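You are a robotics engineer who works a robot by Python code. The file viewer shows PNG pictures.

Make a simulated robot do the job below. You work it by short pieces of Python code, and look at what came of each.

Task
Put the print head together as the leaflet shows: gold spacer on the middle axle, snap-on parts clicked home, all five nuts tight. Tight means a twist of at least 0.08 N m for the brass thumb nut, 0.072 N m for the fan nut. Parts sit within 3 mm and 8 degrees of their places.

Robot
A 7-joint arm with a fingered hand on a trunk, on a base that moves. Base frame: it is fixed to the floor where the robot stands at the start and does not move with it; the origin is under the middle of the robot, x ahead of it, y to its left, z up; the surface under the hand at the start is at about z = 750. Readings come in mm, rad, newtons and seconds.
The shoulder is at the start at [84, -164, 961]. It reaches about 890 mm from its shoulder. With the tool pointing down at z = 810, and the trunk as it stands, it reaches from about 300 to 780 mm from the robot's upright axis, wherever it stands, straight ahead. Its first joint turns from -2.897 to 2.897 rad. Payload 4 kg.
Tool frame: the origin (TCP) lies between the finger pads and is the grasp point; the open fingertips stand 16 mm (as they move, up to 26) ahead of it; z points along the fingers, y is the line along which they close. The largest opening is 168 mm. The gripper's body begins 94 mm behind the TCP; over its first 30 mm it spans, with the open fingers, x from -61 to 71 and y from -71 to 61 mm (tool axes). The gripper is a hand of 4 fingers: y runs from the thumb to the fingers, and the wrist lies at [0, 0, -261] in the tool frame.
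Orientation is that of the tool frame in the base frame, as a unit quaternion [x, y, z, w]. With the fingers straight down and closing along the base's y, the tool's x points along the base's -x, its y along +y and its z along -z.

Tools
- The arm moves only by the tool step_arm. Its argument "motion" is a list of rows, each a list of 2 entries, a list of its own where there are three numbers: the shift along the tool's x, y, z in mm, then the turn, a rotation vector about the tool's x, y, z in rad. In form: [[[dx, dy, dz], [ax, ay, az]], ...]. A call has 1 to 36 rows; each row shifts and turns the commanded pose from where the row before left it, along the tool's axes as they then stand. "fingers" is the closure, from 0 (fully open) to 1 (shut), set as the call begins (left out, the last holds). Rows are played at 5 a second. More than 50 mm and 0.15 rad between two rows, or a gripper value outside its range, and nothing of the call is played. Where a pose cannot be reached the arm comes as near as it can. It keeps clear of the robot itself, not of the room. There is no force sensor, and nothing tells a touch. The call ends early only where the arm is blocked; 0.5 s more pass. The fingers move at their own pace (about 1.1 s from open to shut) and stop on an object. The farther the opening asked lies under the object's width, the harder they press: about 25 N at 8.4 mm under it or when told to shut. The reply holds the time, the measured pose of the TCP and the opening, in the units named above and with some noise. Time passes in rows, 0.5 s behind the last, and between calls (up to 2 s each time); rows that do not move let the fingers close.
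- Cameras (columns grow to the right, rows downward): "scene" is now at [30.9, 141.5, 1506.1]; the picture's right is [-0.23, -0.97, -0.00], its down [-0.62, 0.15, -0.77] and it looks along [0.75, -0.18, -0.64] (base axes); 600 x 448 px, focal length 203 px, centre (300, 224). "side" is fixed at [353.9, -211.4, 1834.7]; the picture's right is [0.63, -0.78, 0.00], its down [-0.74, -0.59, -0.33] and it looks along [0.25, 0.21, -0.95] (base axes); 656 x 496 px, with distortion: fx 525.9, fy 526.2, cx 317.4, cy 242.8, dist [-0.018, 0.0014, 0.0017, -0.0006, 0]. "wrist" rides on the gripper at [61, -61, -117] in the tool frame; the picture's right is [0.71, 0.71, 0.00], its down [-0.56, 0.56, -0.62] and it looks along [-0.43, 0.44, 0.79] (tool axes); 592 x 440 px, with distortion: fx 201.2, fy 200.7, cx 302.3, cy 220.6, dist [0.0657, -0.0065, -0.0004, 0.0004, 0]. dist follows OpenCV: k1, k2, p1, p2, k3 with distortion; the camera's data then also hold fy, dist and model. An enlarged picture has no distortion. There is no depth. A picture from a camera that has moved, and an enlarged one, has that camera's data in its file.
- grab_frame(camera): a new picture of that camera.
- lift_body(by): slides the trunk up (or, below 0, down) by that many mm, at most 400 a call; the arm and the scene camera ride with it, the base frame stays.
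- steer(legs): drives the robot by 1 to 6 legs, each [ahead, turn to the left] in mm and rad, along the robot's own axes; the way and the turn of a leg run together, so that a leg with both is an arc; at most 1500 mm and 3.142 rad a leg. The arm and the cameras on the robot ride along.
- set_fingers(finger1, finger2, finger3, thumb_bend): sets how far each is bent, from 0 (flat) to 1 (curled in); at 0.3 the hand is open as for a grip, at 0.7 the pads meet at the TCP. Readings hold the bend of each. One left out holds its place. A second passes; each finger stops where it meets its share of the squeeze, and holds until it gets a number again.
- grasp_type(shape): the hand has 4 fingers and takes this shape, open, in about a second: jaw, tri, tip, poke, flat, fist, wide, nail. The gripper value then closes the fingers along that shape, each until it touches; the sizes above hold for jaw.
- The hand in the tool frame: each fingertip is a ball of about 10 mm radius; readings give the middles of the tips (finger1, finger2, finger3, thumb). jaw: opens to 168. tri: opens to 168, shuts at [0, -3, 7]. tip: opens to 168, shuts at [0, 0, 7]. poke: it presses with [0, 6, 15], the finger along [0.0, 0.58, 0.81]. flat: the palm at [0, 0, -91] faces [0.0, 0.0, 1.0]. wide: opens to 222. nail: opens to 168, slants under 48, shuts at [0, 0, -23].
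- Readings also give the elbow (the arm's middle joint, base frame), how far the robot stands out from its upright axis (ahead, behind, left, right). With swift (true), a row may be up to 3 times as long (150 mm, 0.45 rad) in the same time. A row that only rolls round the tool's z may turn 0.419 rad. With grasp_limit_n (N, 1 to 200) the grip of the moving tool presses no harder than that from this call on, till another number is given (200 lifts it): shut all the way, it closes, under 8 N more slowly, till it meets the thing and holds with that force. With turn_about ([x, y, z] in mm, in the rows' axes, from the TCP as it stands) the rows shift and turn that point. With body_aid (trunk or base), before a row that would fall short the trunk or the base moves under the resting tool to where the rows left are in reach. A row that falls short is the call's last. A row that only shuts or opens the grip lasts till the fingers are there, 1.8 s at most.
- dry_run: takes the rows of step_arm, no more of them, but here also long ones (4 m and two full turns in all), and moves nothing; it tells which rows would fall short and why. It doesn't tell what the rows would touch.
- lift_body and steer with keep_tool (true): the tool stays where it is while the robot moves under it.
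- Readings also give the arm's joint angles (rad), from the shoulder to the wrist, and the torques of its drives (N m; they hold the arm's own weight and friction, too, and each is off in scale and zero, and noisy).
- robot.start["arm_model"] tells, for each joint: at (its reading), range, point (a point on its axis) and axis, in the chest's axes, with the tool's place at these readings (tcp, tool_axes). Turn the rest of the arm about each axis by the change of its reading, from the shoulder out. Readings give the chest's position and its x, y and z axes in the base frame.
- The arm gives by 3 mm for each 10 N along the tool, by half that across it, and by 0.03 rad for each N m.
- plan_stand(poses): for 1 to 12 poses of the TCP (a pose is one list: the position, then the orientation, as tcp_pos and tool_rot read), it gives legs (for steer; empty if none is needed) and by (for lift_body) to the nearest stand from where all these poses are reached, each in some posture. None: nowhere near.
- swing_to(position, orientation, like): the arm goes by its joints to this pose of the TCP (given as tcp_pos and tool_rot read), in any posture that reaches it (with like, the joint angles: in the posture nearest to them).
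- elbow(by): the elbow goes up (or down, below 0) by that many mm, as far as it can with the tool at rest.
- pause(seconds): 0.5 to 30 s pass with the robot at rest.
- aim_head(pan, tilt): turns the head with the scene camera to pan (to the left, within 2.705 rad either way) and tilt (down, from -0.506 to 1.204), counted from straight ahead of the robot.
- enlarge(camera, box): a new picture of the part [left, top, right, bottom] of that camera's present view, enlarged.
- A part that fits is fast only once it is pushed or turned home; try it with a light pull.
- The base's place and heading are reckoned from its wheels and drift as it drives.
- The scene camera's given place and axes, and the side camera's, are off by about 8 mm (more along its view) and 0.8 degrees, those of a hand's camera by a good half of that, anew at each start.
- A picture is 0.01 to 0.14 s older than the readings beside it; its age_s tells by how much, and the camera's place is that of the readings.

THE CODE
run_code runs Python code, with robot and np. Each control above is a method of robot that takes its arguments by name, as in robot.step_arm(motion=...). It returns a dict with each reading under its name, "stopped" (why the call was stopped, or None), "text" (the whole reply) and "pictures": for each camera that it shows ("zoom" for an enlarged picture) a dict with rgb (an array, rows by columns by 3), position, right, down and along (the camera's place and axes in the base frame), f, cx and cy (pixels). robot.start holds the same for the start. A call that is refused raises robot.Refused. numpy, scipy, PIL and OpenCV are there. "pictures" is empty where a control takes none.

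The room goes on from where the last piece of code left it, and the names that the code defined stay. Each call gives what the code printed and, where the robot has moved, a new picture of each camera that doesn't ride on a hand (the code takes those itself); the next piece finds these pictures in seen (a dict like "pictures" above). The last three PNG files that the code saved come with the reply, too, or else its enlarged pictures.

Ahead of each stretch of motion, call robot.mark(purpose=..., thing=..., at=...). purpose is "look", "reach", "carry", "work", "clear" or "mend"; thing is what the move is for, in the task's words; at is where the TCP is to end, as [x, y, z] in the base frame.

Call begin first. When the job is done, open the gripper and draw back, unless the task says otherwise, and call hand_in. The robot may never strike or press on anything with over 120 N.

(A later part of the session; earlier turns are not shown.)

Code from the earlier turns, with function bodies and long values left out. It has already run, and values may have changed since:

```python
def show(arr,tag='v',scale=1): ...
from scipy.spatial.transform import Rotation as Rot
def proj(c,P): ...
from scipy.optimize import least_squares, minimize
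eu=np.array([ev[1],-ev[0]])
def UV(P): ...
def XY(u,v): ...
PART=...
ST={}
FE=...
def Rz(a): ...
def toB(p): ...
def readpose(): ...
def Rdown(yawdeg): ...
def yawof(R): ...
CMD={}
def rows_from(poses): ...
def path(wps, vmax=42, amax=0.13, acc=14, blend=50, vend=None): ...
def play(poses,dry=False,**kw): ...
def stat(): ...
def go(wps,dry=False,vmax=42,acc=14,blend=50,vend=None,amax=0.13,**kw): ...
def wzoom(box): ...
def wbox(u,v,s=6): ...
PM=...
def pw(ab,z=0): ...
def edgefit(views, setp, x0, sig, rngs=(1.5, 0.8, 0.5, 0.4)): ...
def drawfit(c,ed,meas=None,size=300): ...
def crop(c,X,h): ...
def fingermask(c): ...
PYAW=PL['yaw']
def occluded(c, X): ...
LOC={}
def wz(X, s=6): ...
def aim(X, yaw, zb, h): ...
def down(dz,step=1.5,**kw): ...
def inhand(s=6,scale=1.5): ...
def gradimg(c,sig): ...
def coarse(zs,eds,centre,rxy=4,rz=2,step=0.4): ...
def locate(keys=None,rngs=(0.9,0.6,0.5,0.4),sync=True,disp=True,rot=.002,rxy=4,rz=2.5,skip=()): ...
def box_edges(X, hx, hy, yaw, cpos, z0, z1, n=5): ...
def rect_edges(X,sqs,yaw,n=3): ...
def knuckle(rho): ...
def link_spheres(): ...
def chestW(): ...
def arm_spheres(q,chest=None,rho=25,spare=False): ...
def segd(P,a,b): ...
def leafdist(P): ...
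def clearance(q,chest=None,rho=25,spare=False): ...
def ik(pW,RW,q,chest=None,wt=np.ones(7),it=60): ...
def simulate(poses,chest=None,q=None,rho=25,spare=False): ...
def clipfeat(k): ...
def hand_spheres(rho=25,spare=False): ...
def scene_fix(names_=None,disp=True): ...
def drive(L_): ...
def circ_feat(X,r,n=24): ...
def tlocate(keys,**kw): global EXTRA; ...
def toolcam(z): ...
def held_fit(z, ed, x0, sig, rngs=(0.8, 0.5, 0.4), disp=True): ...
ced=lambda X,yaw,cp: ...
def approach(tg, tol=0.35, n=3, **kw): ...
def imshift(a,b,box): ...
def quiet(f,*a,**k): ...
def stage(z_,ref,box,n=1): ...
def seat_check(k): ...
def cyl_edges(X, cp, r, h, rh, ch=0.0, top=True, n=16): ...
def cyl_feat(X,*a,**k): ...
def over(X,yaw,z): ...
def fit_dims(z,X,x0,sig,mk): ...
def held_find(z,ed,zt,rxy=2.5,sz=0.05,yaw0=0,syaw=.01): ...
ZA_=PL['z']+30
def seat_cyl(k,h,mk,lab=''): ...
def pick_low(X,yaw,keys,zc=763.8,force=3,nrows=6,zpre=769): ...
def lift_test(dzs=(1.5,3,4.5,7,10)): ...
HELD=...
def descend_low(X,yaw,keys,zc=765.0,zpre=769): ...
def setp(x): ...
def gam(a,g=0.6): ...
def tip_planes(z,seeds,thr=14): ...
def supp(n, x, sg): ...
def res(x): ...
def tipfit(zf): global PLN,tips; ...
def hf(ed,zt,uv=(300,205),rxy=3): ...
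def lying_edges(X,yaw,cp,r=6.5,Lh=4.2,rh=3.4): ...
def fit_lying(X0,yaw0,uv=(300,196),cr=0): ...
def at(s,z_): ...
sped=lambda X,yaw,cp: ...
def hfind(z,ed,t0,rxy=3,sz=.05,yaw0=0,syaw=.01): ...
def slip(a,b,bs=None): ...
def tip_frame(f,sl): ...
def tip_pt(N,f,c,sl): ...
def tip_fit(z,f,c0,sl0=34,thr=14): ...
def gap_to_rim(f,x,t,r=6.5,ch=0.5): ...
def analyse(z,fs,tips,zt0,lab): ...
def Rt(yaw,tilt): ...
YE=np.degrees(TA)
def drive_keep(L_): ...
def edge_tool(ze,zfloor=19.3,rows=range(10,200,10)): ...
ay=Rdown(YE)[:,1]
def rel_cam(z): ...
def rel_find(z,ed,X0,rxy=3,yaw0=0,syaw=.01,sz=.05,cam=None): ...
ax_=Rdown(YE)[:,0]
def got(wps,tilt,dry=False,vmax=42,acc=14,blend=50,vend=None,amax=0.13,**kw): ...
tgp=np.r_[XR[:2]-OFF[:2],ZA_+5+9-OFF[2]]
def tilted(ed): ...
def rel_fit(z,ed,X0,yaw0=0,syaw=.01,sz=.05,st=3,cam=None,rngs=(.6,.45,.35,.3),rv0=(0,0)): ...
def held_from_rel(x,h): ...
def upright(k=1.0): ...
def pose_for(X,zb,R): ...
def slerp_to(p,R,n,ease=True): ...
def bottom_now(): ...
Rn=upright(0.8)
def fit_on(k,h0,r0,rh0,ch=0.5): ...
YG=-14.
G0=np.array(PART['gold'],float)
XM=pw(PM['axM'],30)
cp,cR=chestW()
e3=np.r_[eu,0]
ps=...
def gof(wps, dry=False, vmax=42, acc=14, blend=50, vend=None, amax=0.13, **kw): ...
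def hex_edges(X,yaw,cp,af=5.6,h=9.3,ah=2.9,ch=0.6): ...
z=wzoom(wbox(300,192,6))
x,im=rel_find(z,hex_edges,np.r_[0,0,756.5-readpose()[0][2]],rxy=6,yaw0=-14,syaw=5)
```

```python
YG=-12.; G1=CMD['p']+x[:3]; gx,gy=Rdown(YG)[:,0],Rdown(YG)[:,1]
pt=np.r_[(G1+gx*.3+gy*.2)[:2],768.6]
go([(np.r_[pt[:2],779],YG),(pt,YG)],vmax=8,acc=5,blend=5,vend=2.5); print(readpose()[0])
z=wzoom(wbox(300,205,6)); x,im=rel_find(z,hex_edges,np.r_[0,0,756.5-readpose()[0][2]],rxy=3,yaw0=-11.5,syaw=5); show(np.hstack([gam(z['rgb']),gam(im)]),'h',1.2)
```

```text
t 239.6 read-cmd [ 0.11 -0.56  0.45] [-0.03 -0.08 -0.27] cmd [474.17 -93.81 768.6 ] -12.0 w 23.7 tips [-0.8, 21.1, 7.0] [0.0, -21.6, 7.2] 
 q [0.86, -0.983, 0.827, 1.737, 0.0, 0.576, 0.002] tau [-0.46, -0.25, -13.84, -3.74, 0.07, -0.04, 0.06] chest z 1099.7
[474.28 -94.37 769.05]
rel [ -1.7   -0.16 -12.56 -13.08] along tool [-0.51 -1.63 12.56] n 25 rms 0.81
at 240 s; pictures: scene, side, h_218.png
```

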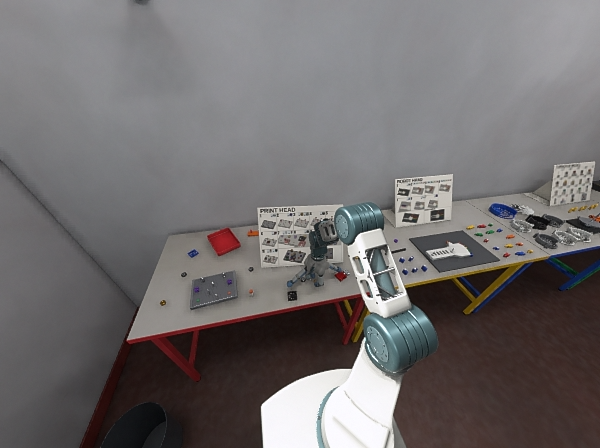

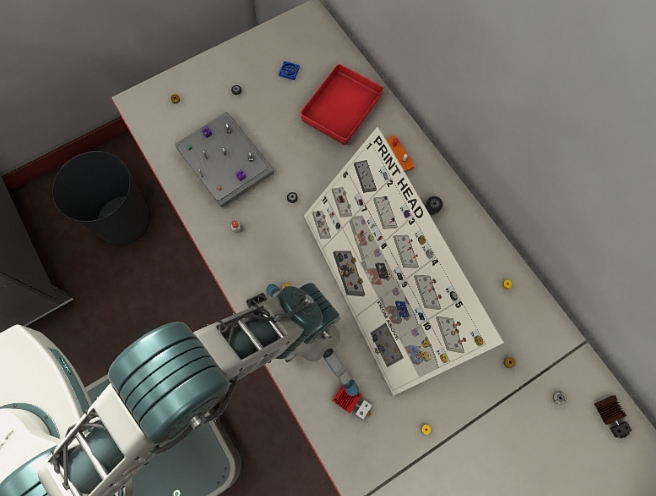

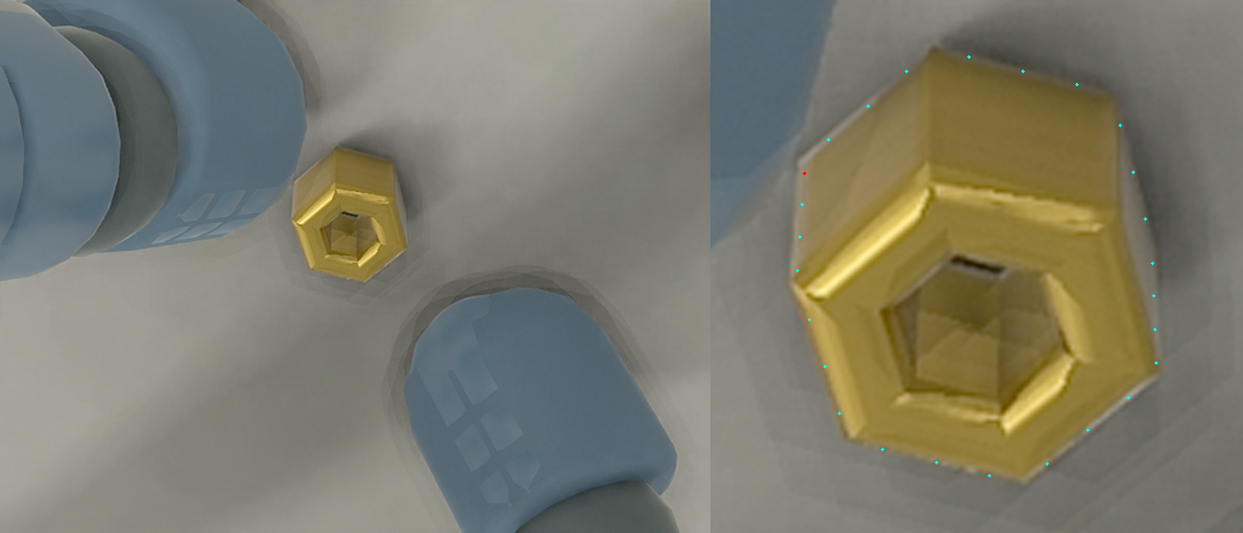

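```python
p=CMD['p']+gy*(-1.2)+gx*(-.1); p[2]=767.5
play([(p,CMD['R'])]*8,fingers=1.0,grasp_limit_n=1.5); stat(); print(ST['fingertips'],readpose()[0])
z8=wzoom(wbox(300,205,6))
robot.mark(purpose='carry',thing='gold spacer',at=list(toB(np.r_[XY(380,78)[:2],768])))
go([(np.r_[XY(402,74)[:2],768.8],-17)],vmax=14,acc=4,vend=3); print(ST['fingertips'],readpose()[0],UV(readpose()[0]))
z9=wzoom(wbox(300,205,6)); slip(z8,z9,(296,160,335,225)); ze=wzoom(wbox(310,145,5)); E=edge_tool(ze); print(E[::4,0,:2].round(2))
show(np.hstack([gam(z8['rgb']),gam(z9['rgb']),gam(ze['rgb'])]),'h')
```

```text
t 241.4 read-cmd [ 0.31 -2.11  0.75] [-0.03 -0.08 -0.27] cmd [472.97 -93.66 767.5 ] -12.0 w 7.8 tips [-0.3, 14.0, 7.2] [0.6, -14.2, 7.0] 
 q [0.862, -0.984, 0.829, 1.74, 0.0, 0.571, 0.002] tau [-0.2, -0.07, -13.61, -3.76, 0.0, 0.05, 0.03] chest z 1099.7
[[120.7, 0.5, -9.7], [-0.3, 14.0, 7.2], [-119.2, 0.1, -7.9], [0.6, -14.2, 7.0]] [473.28 -95.77 768.25]
t 243.5 read-cmd [ 1.77 -1.02  0.87] [-0.22 -0.22  0.15] cmd [403.77 -63.64 768.8 ] -17.0 w 8.0 tips [0.5, 12.7, 6.6] [-0.4, -13.5, 6.2] 
 q [0.939, -1.129, 0.689, 2.049, 0.002, 0.4, 0.148] tau [-0.08, -0.25, -11.84, -2.63, -0.09, 0.11, 0.05] chest z 1099.7
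[[120.7, 0.5, -9.7], [0.5, 12.7, 6.6], [-120.6, -0.1, -9.3], [-0.4, -13.5, 6.2]] [405.54 -64.66 769.67] [404.01  73.63]
part (array([ 0.18, -7.12], dtype=float32), 0.4274517595767975) thumb [5.63 7.29] f2 [-2.68 -2.77] tips [[120.7, 0.5, -9.7], [0.5, 12.7, 6.6], [-120.6, -0.1, -9.3], [-0.4, -13.5, 6.2]] w 8.0
[[ 68.4  -25.53]
 [ 61.97 -25.81]
 [ 55.27 -26.1 ]
 [ 48.27 -26.41]
 [ 40.95 -26.73]]
at 244 s; pictures: scene, side, h_219.png
```

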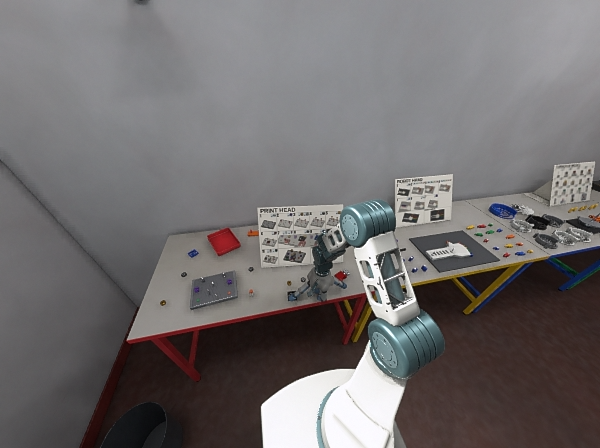

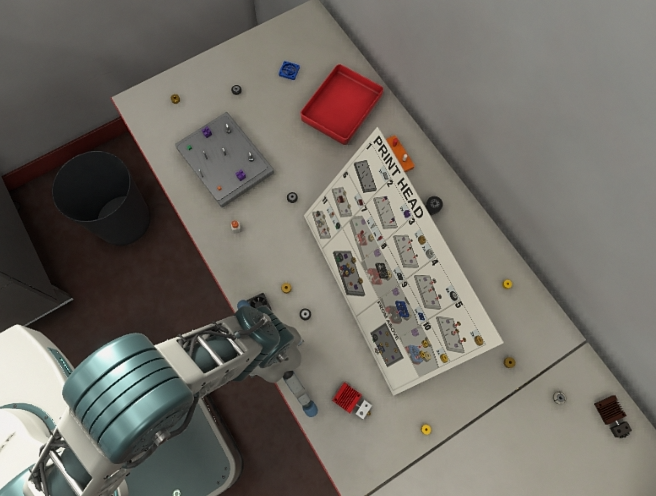

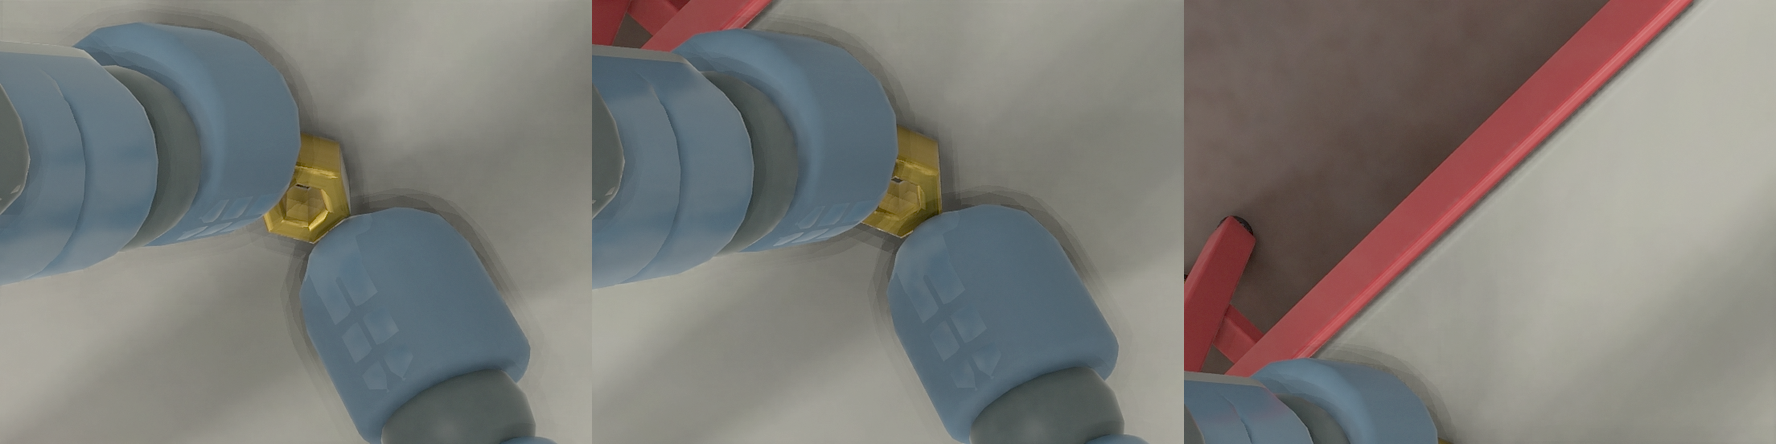

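```python
p0=CMD['p'].copy()
play([(p0-ay*d+[0,0,dz],Rdown(y_)) for d,dz,y_ in ((3,-.2,-17.4),(8,-.4,-18),(13,-.6,-18.6),(17.5,-.7,-19.2),(20,-.7,YE),(21,-.7,YE))]); stat(); print(ST['fingertips'],UV(readpose()[0]),readpose()[0][2])
z=wzoom(wbox(300,205,6)); dep=readpose()[0][2]-756.5; x,im=rel_find(z,hex_edges,np.r_[0,0,-dep],rxy=2,yaw0=-19,syaw=6)
ze=wzoom(wbox(335,160,5)); E=edge_tool(ze,dep+9.3); print(E[::4,0,:2].round(2)); show(np.hstack([gam(ze['rgb']),gam(z['rgb']),gam(im)]),'h')
```

```text
t 245.1 read-cmd [ 0.27 -1.62  1.47] [-0.16 -0.3  -0.08] cmd [383.96 -56.67 768.1 ] -19.4 w 7.8 tips [0.5, 12.7, 6.6] [-0.4, -13.5, 6.2] 
 q [0.956, -1.164, 0.653, 2.133, 0.003, 0.351, 0.211] tau [0.05, -0.36, -10.86, -2.24, -0.12, 0.1, 0.04] chest z 1099.7
[[120.7, 0.5, -9.7], [0.5, 12.7, 6.6], [-120.6, -0.1, -9.3], [-0.4, -13.5, 6.2]] [381.8   72.56] 769.572159700398
rel [ -2.4   -0.56 -13.07 -14.88] along tool [-1.33 -2.07 13.07] n 10 rms 1.11
[[75.11 -6.4 ]
 [68.34 -6.38]
 [61.27 -6.37]
 [53.87 -6.35]
 [46.13 -6.33]]
at 245 s; pictures: scene, side, h_220.png
```

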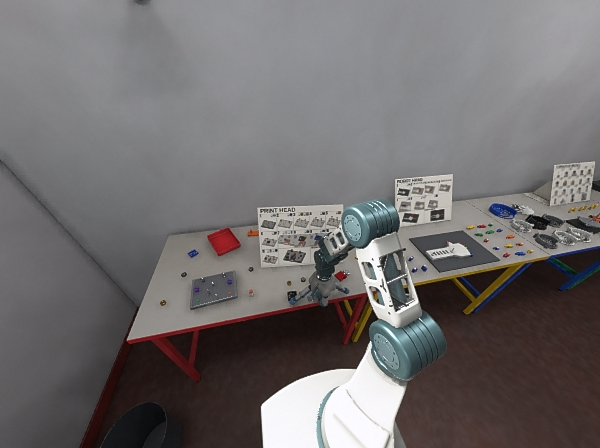

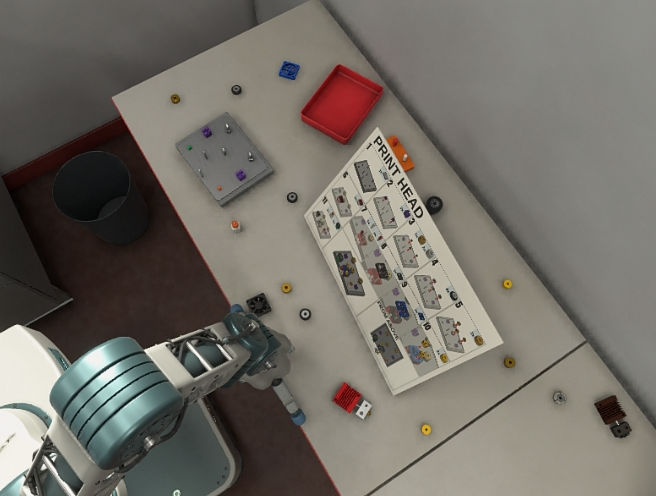

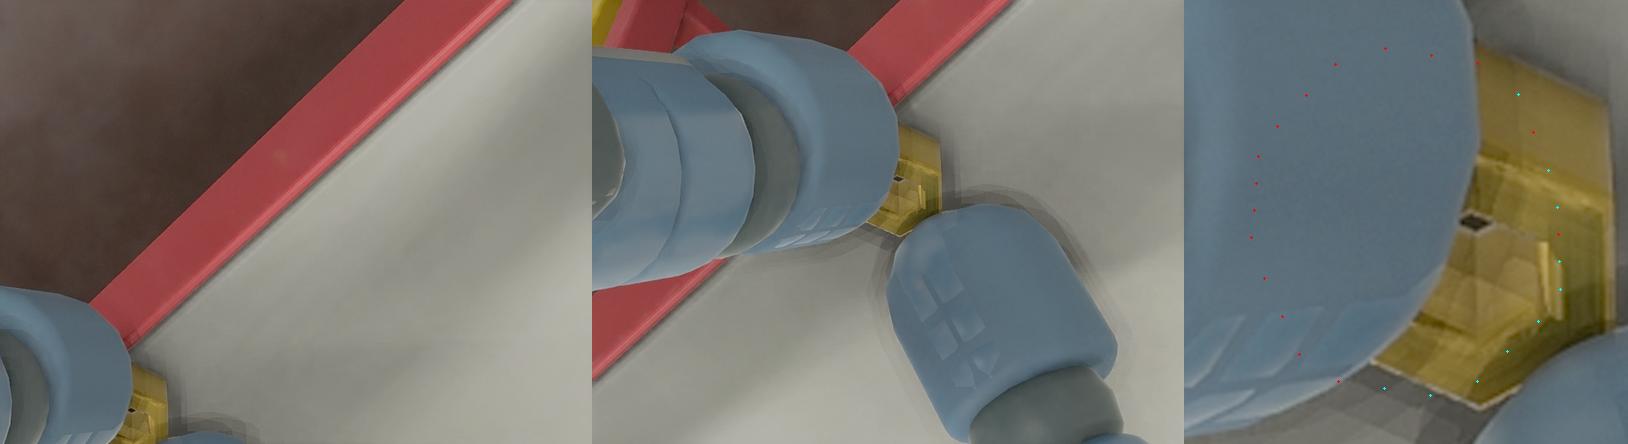

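```python
p0=CMD['p']-ay*2.4
play([(CMD['p']-ay*1.5,CMD['R']),(p0,CMD['R'])]); zr=readpose()[0][2]
robot.mark(purpose='reach',thing='gold spacer',at=list(toB(np.r_[p0[:2],762])))
play([(p0,CMD['R'])],fingers=0.87,grasp_limit_n=25)
TL=-15.; pe=p0-ay*2.0+[0,0,763.6-zr]
play(slerp_to(pe,Rt(YE,TL),5)); stat(); print(ST['fingertips'],readpose()[0])
z=wzoom(wbox(302,208,6)); dep=readpose()[0][2]-756.5; x,im=rel_find(z,hex_edges,np.r_[(ay*1.7)[:2],-dep],rxy=3,yaw0=-24,syaw=10); show(np.hstack([gam(z['rgb']),gam(im)]),'h',1.4)
```

```text
t 248.1 read-cmd [-0.48  0.42  0.35] [ 0.11 -0.36 -0.15] cmd [379.81 -55.21 763.53] -19.4 w 23.3 tips [0.8, 20.7, 6.8] [-1.1, -21.1, 5.6] 
 q [1.054, -1.354, 0.614, 2.351, 0.077, -0.08, 0.305] tau [0.04, -0.35, -10.25, -1.95, 0.1, -0.41, 0.05] chest z 1097.8
[[122.6, 0.2, -12.4], [0.8, 20.7, 6.8], [-123.8, 0.2, -11.7], [-1.1, -21.1, 5.6]] [379.33 -54.79 763.87]
rel [  3.64  -0.61  -7.37 -27.99] along tool [0.64 3.64 7.37] n 26 rms 0.86
at 248 s; pictures: scene, side, h_221.png
```

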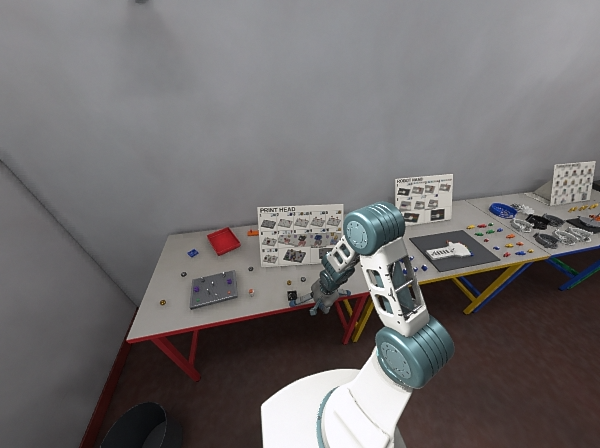

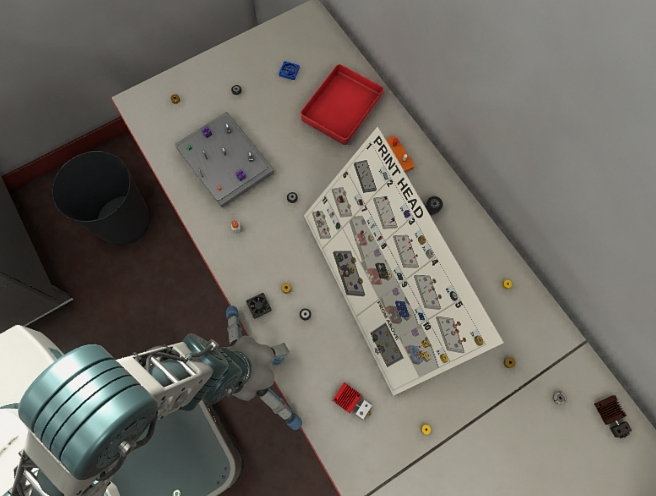

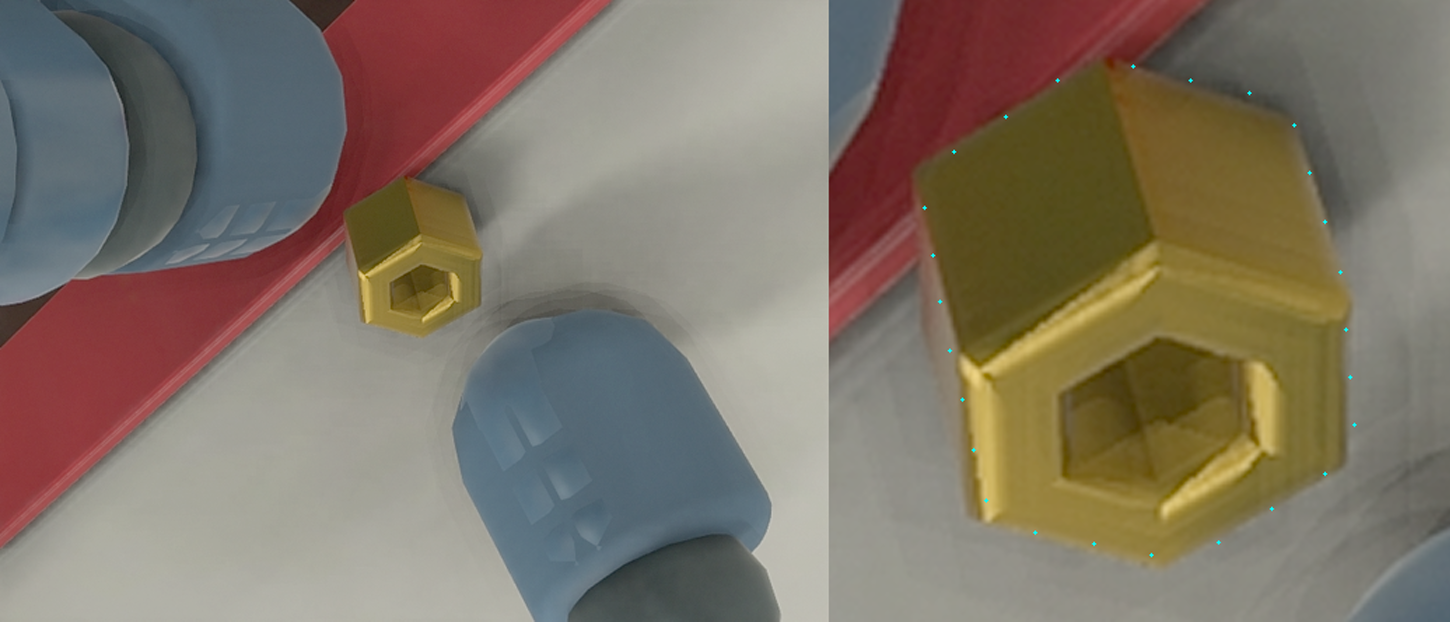

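```python
p=CMD['p']+ax_*0.8+ay*1.6-[0,0,1.5]
play([(CMD['p']*.4+p*.6,CMD['R'])]+[(p,CMD['R'])]*8,fingers=1.0,grasp_limit_n=4); stat(); print(ST['fingertips'],readpose()[0]); zg=readpose()[0][2]
z9=wzoom(wbox(302,208,6))
robot.mark(purpose='carry',thing='gold spacer',at=list(toB(np.r_[XM[:2],802])))
play([(p+[0,0,d]+ay*e,CMD['R']) for d,e in ((1,0),(2.3,0),(4,.3),(6,1),(8,2))]); stat()
z10=wzoom(wbox(302,208,6)); slip(z9,z10,(290,150,335,215)); show(np.hstack([gam(z9['rgb']),gam(z10['rgb'])]),'h',1.5)
```

```text
t 250.0 read-cmd [ 0.65  0.8  -0.55] [ 0.27 -0.39 -0.13] cmd [381.58 -54.99 762.03] -19.4 w 9.0 tips [0.1, 13.2, 7.3] [-0.4, -13.0, 5.6] 
 q [1.051, -1.353, 0.62, 2.346, 0.077, -0.08, 0.305] tau [-0.3, -0.13, -9.61, -1.66, 0.06, -0.1, 0.04] chest z 1097.8
[[108.2, 0.0, 0.4], [0.1, 13.2, 7.3], [-107.9, -0.8, -0.9], [-0.4, -13.0, 5.6]] [382.23 -54.18 761.48]
t 251.4 read-cmd [ 0.46  0.36 -1.45] [ 0.29 -0.22 -0.04] cmd [383.47 -55.65 770.03] -19.4 w 9.0 tips [0.1, 13.2, 7.3] [-0.4, -13.0, 5.6] 
 q [1.047, -1.347, 0.592, 2.347, 0.075, -0.052, 0.302] tau [-0.35, -0.06, -10.4, -2.02, 0.23, -0.35, 0.05] chest z 1097.8
part (array([ 0.23, -0.05], dtype=float32), 0.9313660264015198) thumb [-0.05  0.07] f2 [-1.42 -0.74] tips [[108.2, 0.0, 0.4], [0.1, 13.2, 7.3], [-107.9, -0.8, -0.9], [-0.4, -13.0, 5.6]] w 9.0
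at 251 s; pictures: scene, side, h_222.png
```

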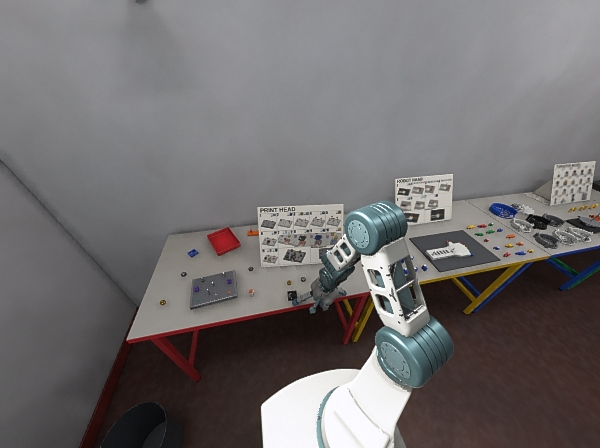

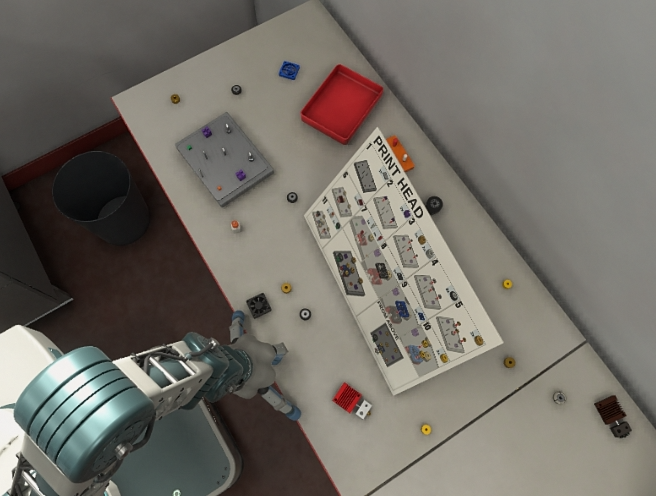

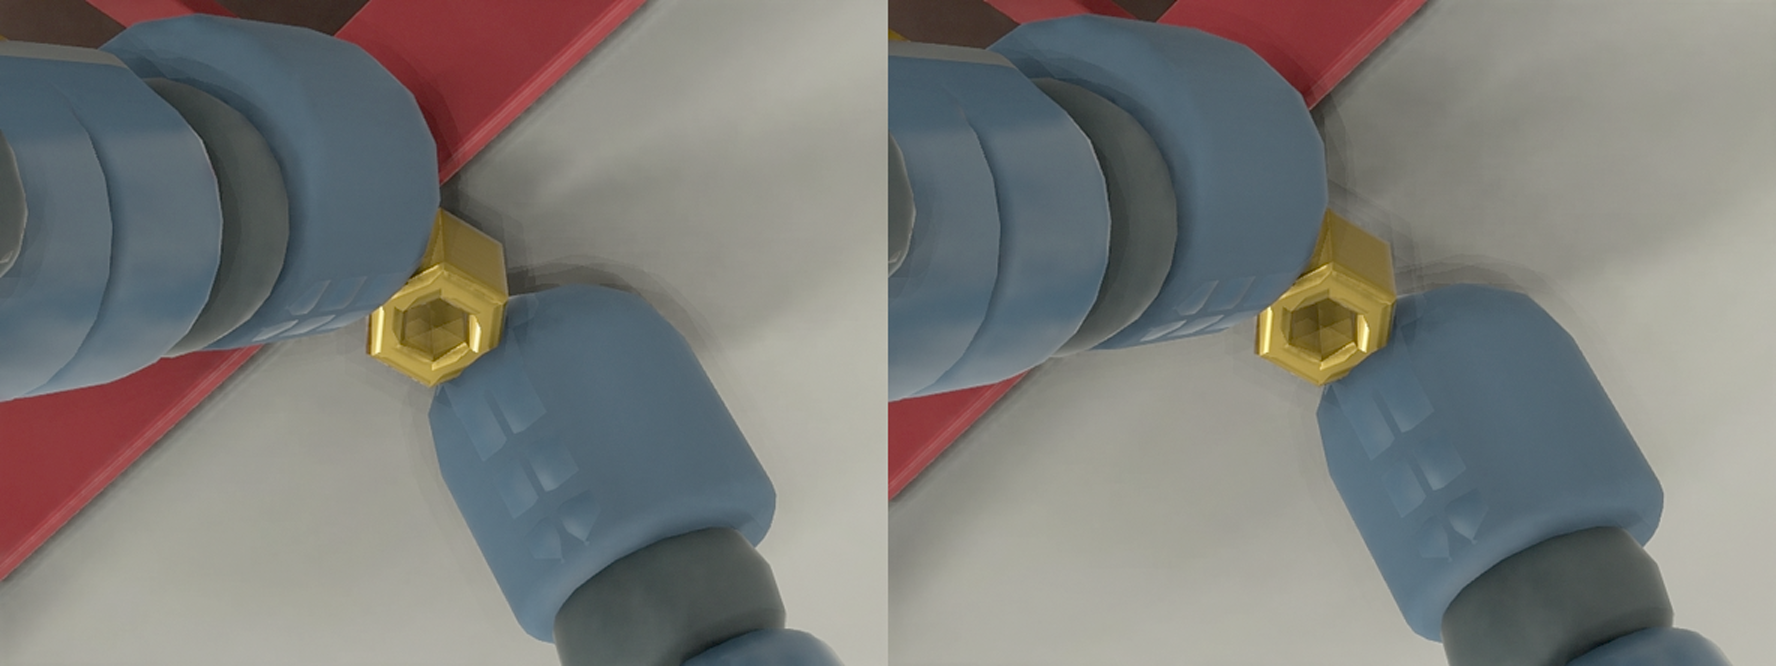

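```python
def hex_edges2(X,yaw,cp,af=5.6,h=9.3,ah=3.25):
    P,T,M=hex_edges(X,yaw,cp,af,h); P=list(P);T=list(T); d=cp-X
    for k in range(6):
        a=np.radians(yaw+60*k); n=np.array([np.cos(a),np.sin(a),0]); t=np.array([-n[1],n[0],0])
        if d@n>10:
            for s in(-.6,0,.6): P.append(X+n*ah+t*s*ah*.577); T.append(t)
    return np.array(P),np.array(T,float),np.ones(len(P),bool)
dep=5.0
x,im=rel_find(z10,hex_edges2,np.r_[(ay*1.8)[:2],-dep],rxy=1.5,yaw0=-24,syaw=8); x,im=rel_fit(z10,hex_edges2,x[:3],yaw0=x[3],syaw=5,st=2); show(gam(im),'h',1.6)
held_from_rel(x,9.3); dy=(PYAW+30)-x[3]; print(dy)
Rn=Rz(np.radians(dy))@CMD['R'] if abs(Rz(np.pi)[0,0]+1)<1e-6 else None; print(yawof(Rn))
tgp=pose_for(XM,ZA_+5,Rn); print(tgp)
wps=[(CMD['p']+ay*22+[0,0,30],YE),(np.r_[XY(430,230)[:2],845],YE+12),(np.r_[tgp[:2],845],yawof(Rn)),(tgp,yawof(Rn))]
ps=[(p,Rt(yawof(R),TL)) for p,R in path(wps,vmax=32,acc=5,blend=30,vend=3)]; print(len(ps)); simulate(ps,spare=True); print(robot.dry_run(motion=rows_from(ps))['text'])
```

```text
Traceback (most recent call last):
  File "code168", line 9, in <module>
    x,im=rel_find(z10,hex_edges2,np.r_[(ay*1.8)[:2],-dep],rxy=1.5,yaw0=-24,syaw=8); x,im=rel_fit(z10,hex_edges2,x[:3],yaw0=x[3],syaw=5,st=2); show(gam(im),'h',1.6)
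         ~~~~~~~~^^^^^^^^^^^^^^^^^^^^^^^^^^^^^^^^^^^^^^^^^^^^^^^^^^^^^^^^^^^^^^^^^
  File "code152", line 14, in rel_find
    x,s,meas=edgefit([((lambda x:c),e,False)],setp,np.r_[X0-c0,yaw0],np.array([1,1,sz,syaw]),rngs=(.5,.4,.3))
             ~~~~~~~^^^^^^^^^^^^^^^^^^^^^^^^^^^^^^^^^^^^^^^^^^^^^^^^^^^^^^^^^^^^^^^^^^^^^^^^^^^^^^^^^^^^^^^^^
  File "code36", line 75, in edgefit
    s=least_squares(f,x,loss='cauchy',x_scale=sig,max_nfev=25); x=s.x
  File "code36", line 73, in f
    c=cam(x); P=ed(c['position'])[0]; out.append((((proj(c,P)-m)*n).sum(1)/np.hypot(0.8,0.12*ppm))[ok])
                                                    ~~~~~~~~~^~
ValueError: operands could not be broadcast together with shapes (35,2) (32,2)
at 251 s; pictures: none, as the robot has not moved
```

```python
def frozen(ed,X0,yaw0,cp):
    P,T,M=ed(np.array(X0,float),yaw0,cp); P=P-X0
    def e(X,yaw,cp_): Rm=Rot.from_euler('z',yaw-yaw0,degrees=True).as_matrix(); return X+P@Rm.T,T@Rm.T,M
    return e
dep=5.0; X0=np.r_[(ay*1.8)[:2],-dep]; e=frozen(hex_edges2,X0,-24,rel_cam(z10)['position'])
x,im=rel_find(z10,e,X0,rxy=1.5,yaw0=-24,syaw=8); x,im=rel_fit(z10,e,x[:3],yaw0=x[3],syaw=5,st=2); show(gam(im),'h',1.6)
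held_from_rel(x,9.3); dy=(PYAW+30)-x[3]; print(dy)
RZ=lambda d: Rot.from_euler('z',d,degrees=True).as_matrix()
Rn=RZ(dy)@CMD['R']; print(yawof(Rn))
tgp=pose_for(XM,ZA_+5,Rn); print(tgp)
wps=[(CMD['p']+ay*22+[0,0,30],YE),(np.r_[XY(430,230)[:2],845],YE+12),(np.r_[tgp[:2],845],yawof(Rn)),(tgp,yawof(Rn))]
ps=[(p,Rt(yawof(R),TL)) for p,R in path(wps,vmax=32,acc=5,blend=30,vend=3)]; print(len(ps)); simulate(ps,spare=True); print(robot.dry_run(motion=rows_from(ps))['text'])
```

```text
rel [  0.46  -1.03  -5.   -17.35] along tool [-0.82  0.77  5.  ] n 12 rms 1.28
rel [  0.61  -0.91  -5.   -17.95   0.86   2.23] n 16 rms 1.17
33.87441915899138
14.48703994444688
[673.85 314.42 823.1 ]
23
sim: end q [ 0.1  -0.92  0.99  1.2   0.08  0.7   0.17] err 0.0 min clearance (arm-leaf, arm-wall, hand-leaf, hand-wall) [236. 420.  82. 357.] at end [236. 420. 107. 357.]
every row is in reach
fingertips at the last pose, as now bent (base frame): [[647.0, 422.0, 826.0], [689.0, 321.0, 822.0], [700.0, 212.0, 826.0], [663.0, 314.0, 816.0]]
at 251 s; pictures: scene, side, h_223.png
```

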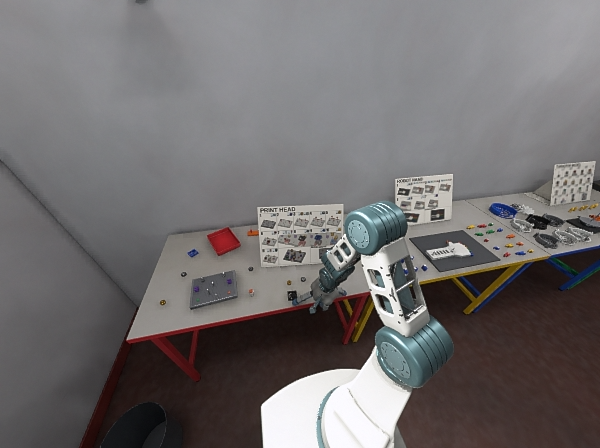

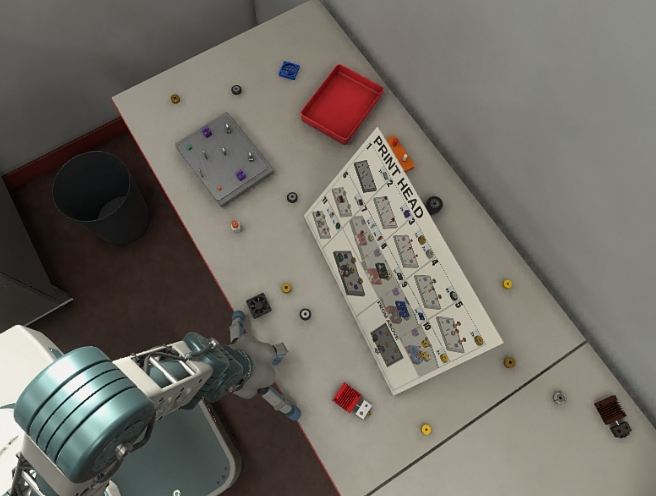

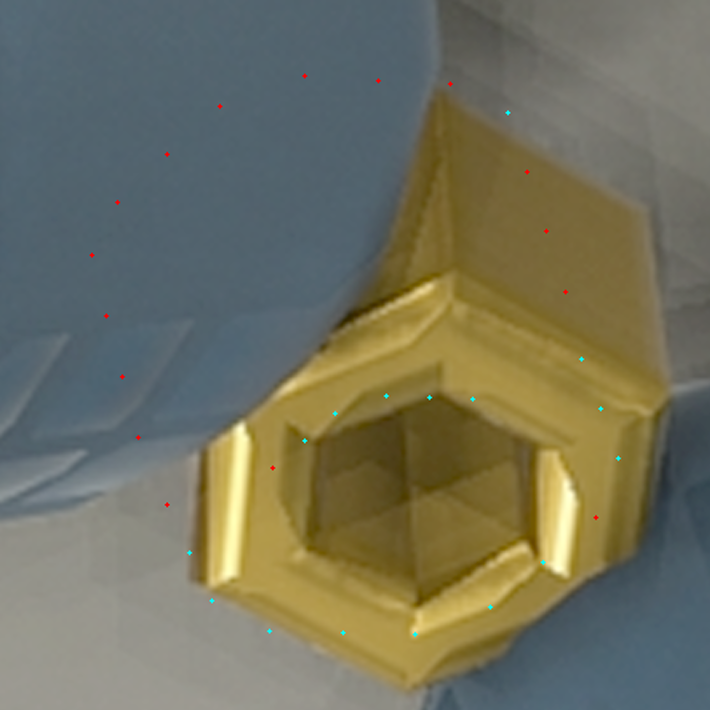

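```python
c=rel_cam(z10)
pk=[(295.3,177.3,0,-.6),(338,198,1,-.6),(332,232,2,-.6),(287.3,256,3,-.5),(246.7,235.3,4,-.6),(293.3,140,0,-9.1),(335.3,163.3,1,-9.1)]
def f(x):
    Rv=Rot.from_rotvec(np.radians([x[3],x[4],0])).as_matrix()
    P=np.array([np.r_[x[:2],-dep]+Rv@np.r_[6.4*np.cos(np.radians(x[2]-60*k)),6.4*np.sin(np.radians(x[2]-60*k)),zz] for _,_,k,zz in pk])
    return np.r_[(proj(c,P)-np.array(pk)[:,:2]).ravel(),x[3:5]/3]
s=least_squares(f,[1.5,-.5,115,0,0]); print(s.x,np.sqrt(np.mean(s.fun**2)))
yw=(s.x[2]-30+60)%60-60; X0=np.r_[s.x[:2],-dep]; e=frozen(hex_edges2,X0,yw,c['position'])
x,im=rel_fit(z10,e,X0,yaw0=yw,syaw=3,st=2,rv0=s.x[3:5],rngs=(.4,.3)); show(gam(im),'h',1.6)
```

```text
[  1.63  -0.98 111.23  -2.39 -10.35] 2.297955253677077
rel [  1.9   -1.3   -5.   -37.75  -3.33 -11.58] n 21 rms 0.57
at 251 s; pictures: h_224.png
```

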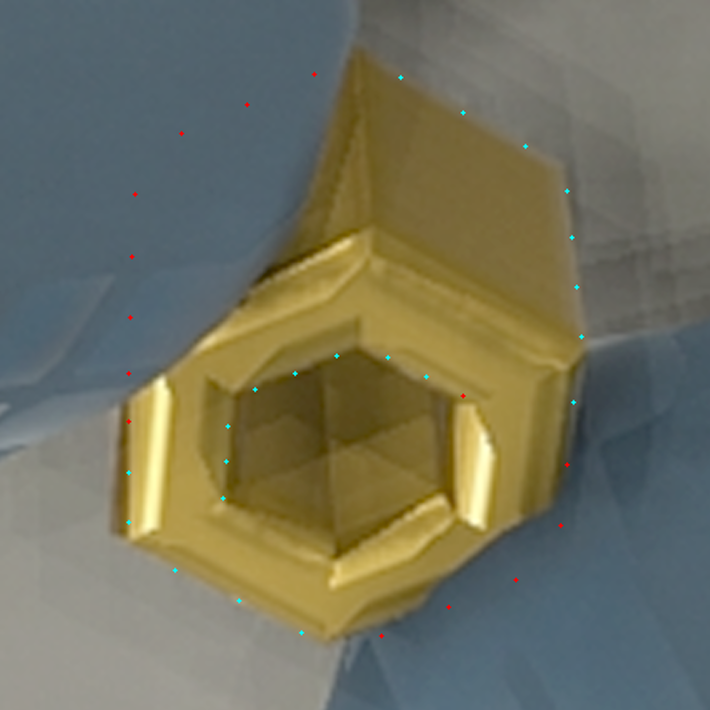

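```python
C=c['position']; ims=[]
def hex3(X,yaw,cp,af=5.65,h=9.3,ah=2.95):
    P=[];T=[]
    for k in range(6):
        a=np.radians(yaw+60*k); n=np.array([np.cos(a),np.sin(a),0]); t=np.array([-n[1],n[0],0]); dn=(cp-X)@n
        for s in(-.65,0,.65):
            P.append(X+n*(af-.15*(dn<af))+t*s*af*.577-[0,0,h-.2 if dn>af else .35]); T.append(t)
            P.append(X+n*ah+t*s*ah*.577-[0,0,.4]); T.append(t)
        a2=np.radians(yaw+60*k+60)
        if (dn>af)!=((cp-X)@np.array([np.cos(a2),np.sin(a2),0])>af):
            for zz in np.linspace(-h+1.2,-1.5,4): P.append(X+n*af+t*(af*.577-.1)+[0,0,zz]); T.append([0,0,1.])
    return np.array(P),np.array(T,float),np.ones(len(P),bool)
Rv=Rot.from_rotvec(np.radians([x[4],x[5],0])).as_matrix(); xs={}
for dp in (3,4,5,6):
    X0=C+(np.array([1.65,-1.2,-5])-C)*(-dp-C[2])/(-5-C[2]); e=frozen(hex3,X0,-38,X0+Rv.T@(C-X0))
    xx,im=rel_fit(z10,e,X0,yaw0=-38,syaw=3,st=2,rv0=x[4:6],rngs=(.5,.4,.3)); held_from_rel(xx,9.3); print('   tool top',HELD['top'].round(2),'mid',(HELD['top']-3*HELD['axis']).round(2)); ims.append(gam(im)); xs[dp]=xx
show(np.hstack(ims),'h')
```

```text
rel [  0.42   0.35  -3.   -38.7   -1.44 -10.43] n 26 rms 0.97
   tool top [ 0.47 -0.51  2.97] mid [ 0.58 -0.75  5.96]
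rel [  1.07  -0.48  -4.   -38.45  -3.16 -11.85] n 30 rms 1.15
   tool top [-0.1   0.09  4.17] mid [-0.05 -0.05  7.17]
rel [  1.68  -1.28  -5.   -38.5   -3.46 -12.4 ] n 30 rms 0.98
   tool top [-0.65  0.64  5.35] mid [-0.61  0.53  8.35]
rel [  2.27  -2.08  -6.   -38.15  -3.38 -13.06] n 30 rms 0.89
   tool top [-1.21  1.19  6.53] mid [-1.15  1.1   9.53]
at 251 s; pictures: h_225.png
```

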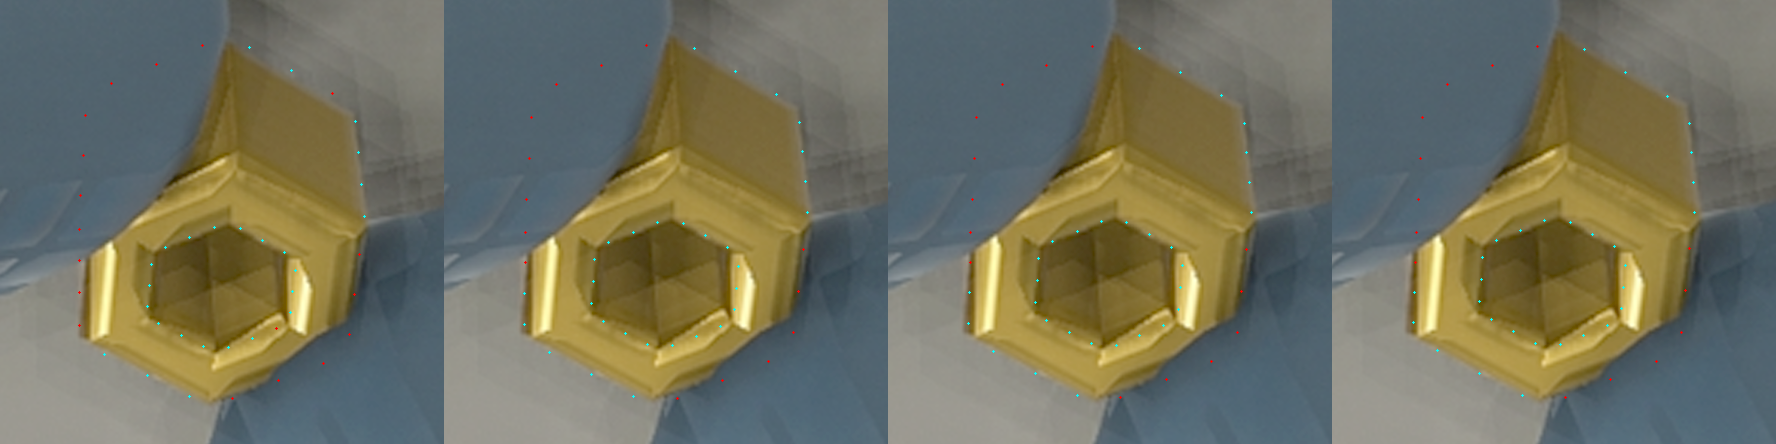

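```python
def go6(wps,R1,dry=False,vmax=42,acc=14,blend=50,vend=None,r0=0.05,r1=0.85,sim=False,**kw):
    # wps: positions; the orientation turns evenly to R1 between the shares r0 and r1 of the way
    R0=CMD['R']; rv=Rot.from_matrix(R1@R0.T).as_rotvec()
    for _ in range(12):
        ps=path([(w,None) for w in wps],vmax=vmax,acc=acc,blend=blend,vend=vend)
        P=np.array([CMD['p']]+[p for p,_ in ps]); s=np.cumsum(np.linalg.norm(np.diff(P,axis=0),axis=1)+1e-6); k=np.clip((s/s[-1]-r0)/(r1-r0),0,1); k[-1]=1
        if np.diff(np.r_[0,k]).max()*np.linalg.norm(rv)<0.145: break
        vmax*=0.85
    ps=[(p,Rot.from_rotvec(rv*kk).as_matrix()@R0) for (p,_),kk in zip(ps,k)]
    if sim or dry: simulate(ps,spare=ST['shape']=='tip')
    if dry: print(robot.dry_run(motion=rows_from(ps[:36]))['text']); return ps
    r=play(ps,**kw); stat(); return r
xx=xs[4].copy(); xx[:3]=C+(xx[:3]-C)*(-3.8-C[2])/(-4-C[2]); held_from_rel(xx,9.3)
def orient(yaw_t,k=1.0):
    R=upright(k); d=R@HELD['xdir']; return RZ(yaw_t-np.degrees(np.arctan2(d[1],d[0])))@R
Rn=orient(PYAW+30,0.9); print(yawof(Rn),Rn[:,2]); tgp=pose_for(XM,ZA_+5,Rn)
wps=[CMD['p']+ay*22+[0,0,30],np.r_[XY(430,230)[:2],842],np.r_[tgp[:2],842],tgp]
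go6(wps,Rn,vmax=32,acc=5,blend=30,vend=3,r0=.1,sim=True)
z11=wzoom(wbox(302,208,6)); slip(z10,z11,(275,185,330,245))
LOC['bias']=np.zeros(3); p,R=locate(sync=False,rxy=6); print('bottom - axle top',bottom_now()-XM); show(gam(z11['rgb']),'h',1.5)
```

```text
35.124501830169855 [ 0.07  0.03 -1.  ]
sim: end q [-0.05 -0.69  1.11  0.93  0.    1.03 -0.2 ] err 0.0 min clearance (arm-leaf, arm-wall, hand-leaf, hand-wall) [214. 383.  61. 323.] at end [227. 383. 131. 323.]
t 256.4 read-cmd [ 0.55 -0.34 -0.65] [-0.   -0.27 -0.36] cmd [674.09 313.68 822.03] 35.1 w 9.0 tips [0.1, 13.2, 7.3] [-0.4, -13.0, 5.6] 
 q [-0.038, -0.71, 1.126, 0.92, 0.01, 1.021, -0.201] tau [-0.07, -0.27, -17.62, -5.51, 0.0, -0.15, 0.03] chest z 1101.9
part (array([-0.94, -1.15], dtype=float32), 0.6209527254104614) thumb [0.26 4.63] f2 [-1.66 -3.18] tips [[108.2, 0.0, 0.4], [0.1, 13.2, 7.3], [-107.9, -0.8, -0.9], [-0.4, -13.0, 5.6]] w 9.0
sight [675.48 312.45 821.79] yaw 34.71 tilt [4.11 1.47] | -cmd [ 1.39 -1.24 -0.24] -0.42 | -read [ 0.84 -0.89  0.41] 
   fix [ 0.71 -0.02 -0.32 -0.08 -0.02 -0.15] sd [0.14 0.16 0.09] {'axM': 24, 'axL': 23, 'axR': 23, 'stA': 34, 'stB': 36, 'pegG': 30, 'pegO': 29} rms 0.68
bottom - axle top [ 1.47 -1.26  4.76]
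at 256 s; pictures: scene, side, loc_226.png, h_227.png
```

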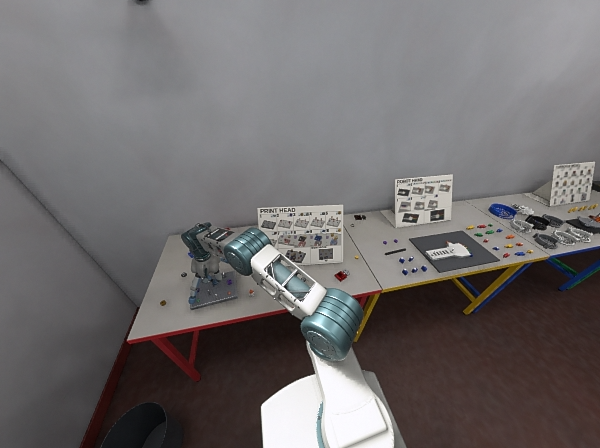

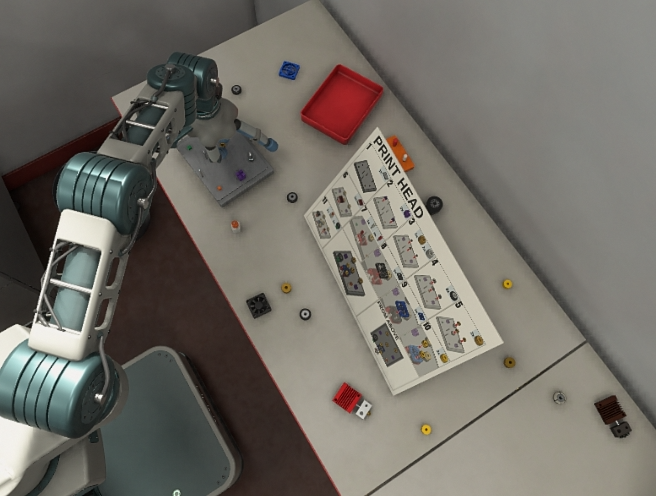

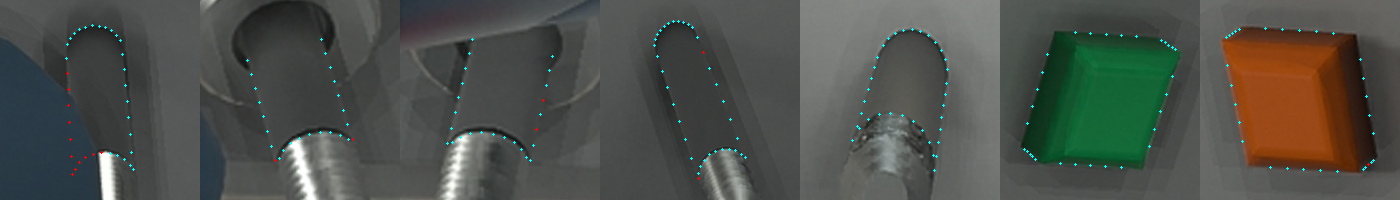

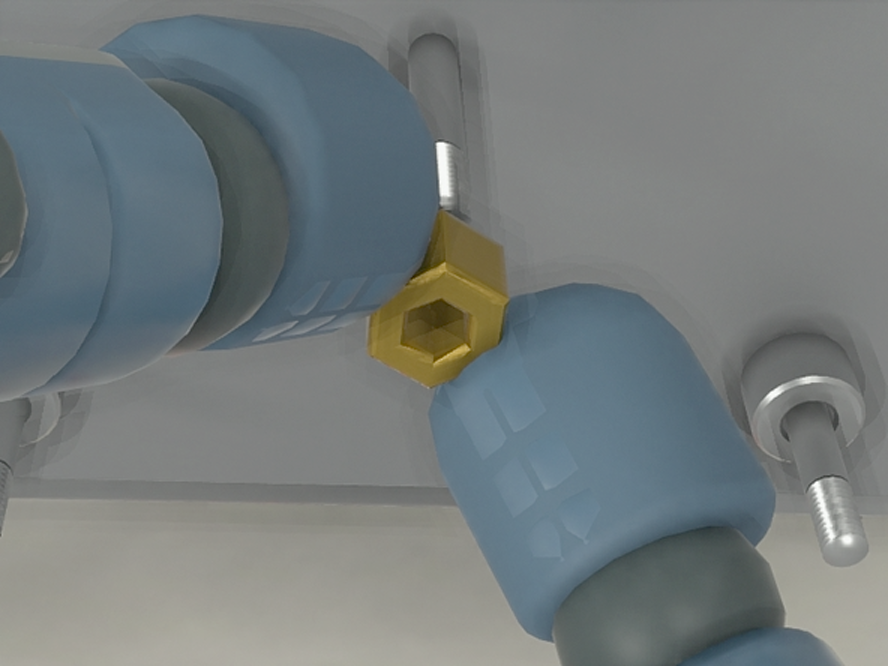

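```python
def centre_over(X,zb,tol=0.4,n=3,**kw):
    for i in range(n):
        Rc=CMD['R']; CMD['p']=LOC['p'].copy(); tp=pose_for(X,zb-0.2*i,LOC['R'])
        play(slerp_to(tp,Rc,3 if i==0 else 2))
        quiet(locate,sync=False,disp=False,**kw); e=bottom_now()-np.r_[X[:2],zb]; print('off',e.round(2),'rms',round(LOC['rms'],2))
        if LOC['rms']>1.05: raise RuntimeError('poor fit')
        if np.hypot(*e[:2])<tol: break
    CMD['p']=LOC['p'].copy(); return e
e=centre_over(XM,ZA_+1.8)
assert np.hypot(*e[:2])<0.6
p=pose_for(XM,ZA_,LOC['R'])
play([(p-[0,0,d],CMD['R']) for d in (-.6,1,3,5.5,8.5)]); stat()
z13=wzoom(wbox(302,208,6)); slip(z11,z13,(275,185,330,245)); show(gam(z13['rgb']),'h',1.5)
```

```text
off [ 0.5  -0.66 -0.04] rms 0.71
off [-0.2   0.21 -0.15] rms 0.67
t 259.0 read-cmd [-0.06  0.44  2.66] [-0.06 -0.37 -0.21] cmd [674.   313.71 808.52] 35.1 w 9.0 tips [0.1, 13.2, 7.3] [-0.4, -13.0, 5.6] 
 q [-0.037, -0.714, 1.143, 0.929, 0.009, 0.993, -0.197] tau [0.05, -0.04, -16.53, -4.9, 0.06, 0.27, 0.07] chest z 1101.9
part (array([1.48, 3.23], dtype=float32), 0.938529908657074) thumb [-2.27 -1.6 ] f2 [1.18 0.28] tips [[108.2, 0.0, 0.4], [0.1, 13.2, 7.3], [-107.9, -0.8, -0.9], [-0.4, -13.0, 5.6]] w 9.0
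at 259 s; pictures: scene, side, loc_228.png, loc_229.png, h_230.png
```

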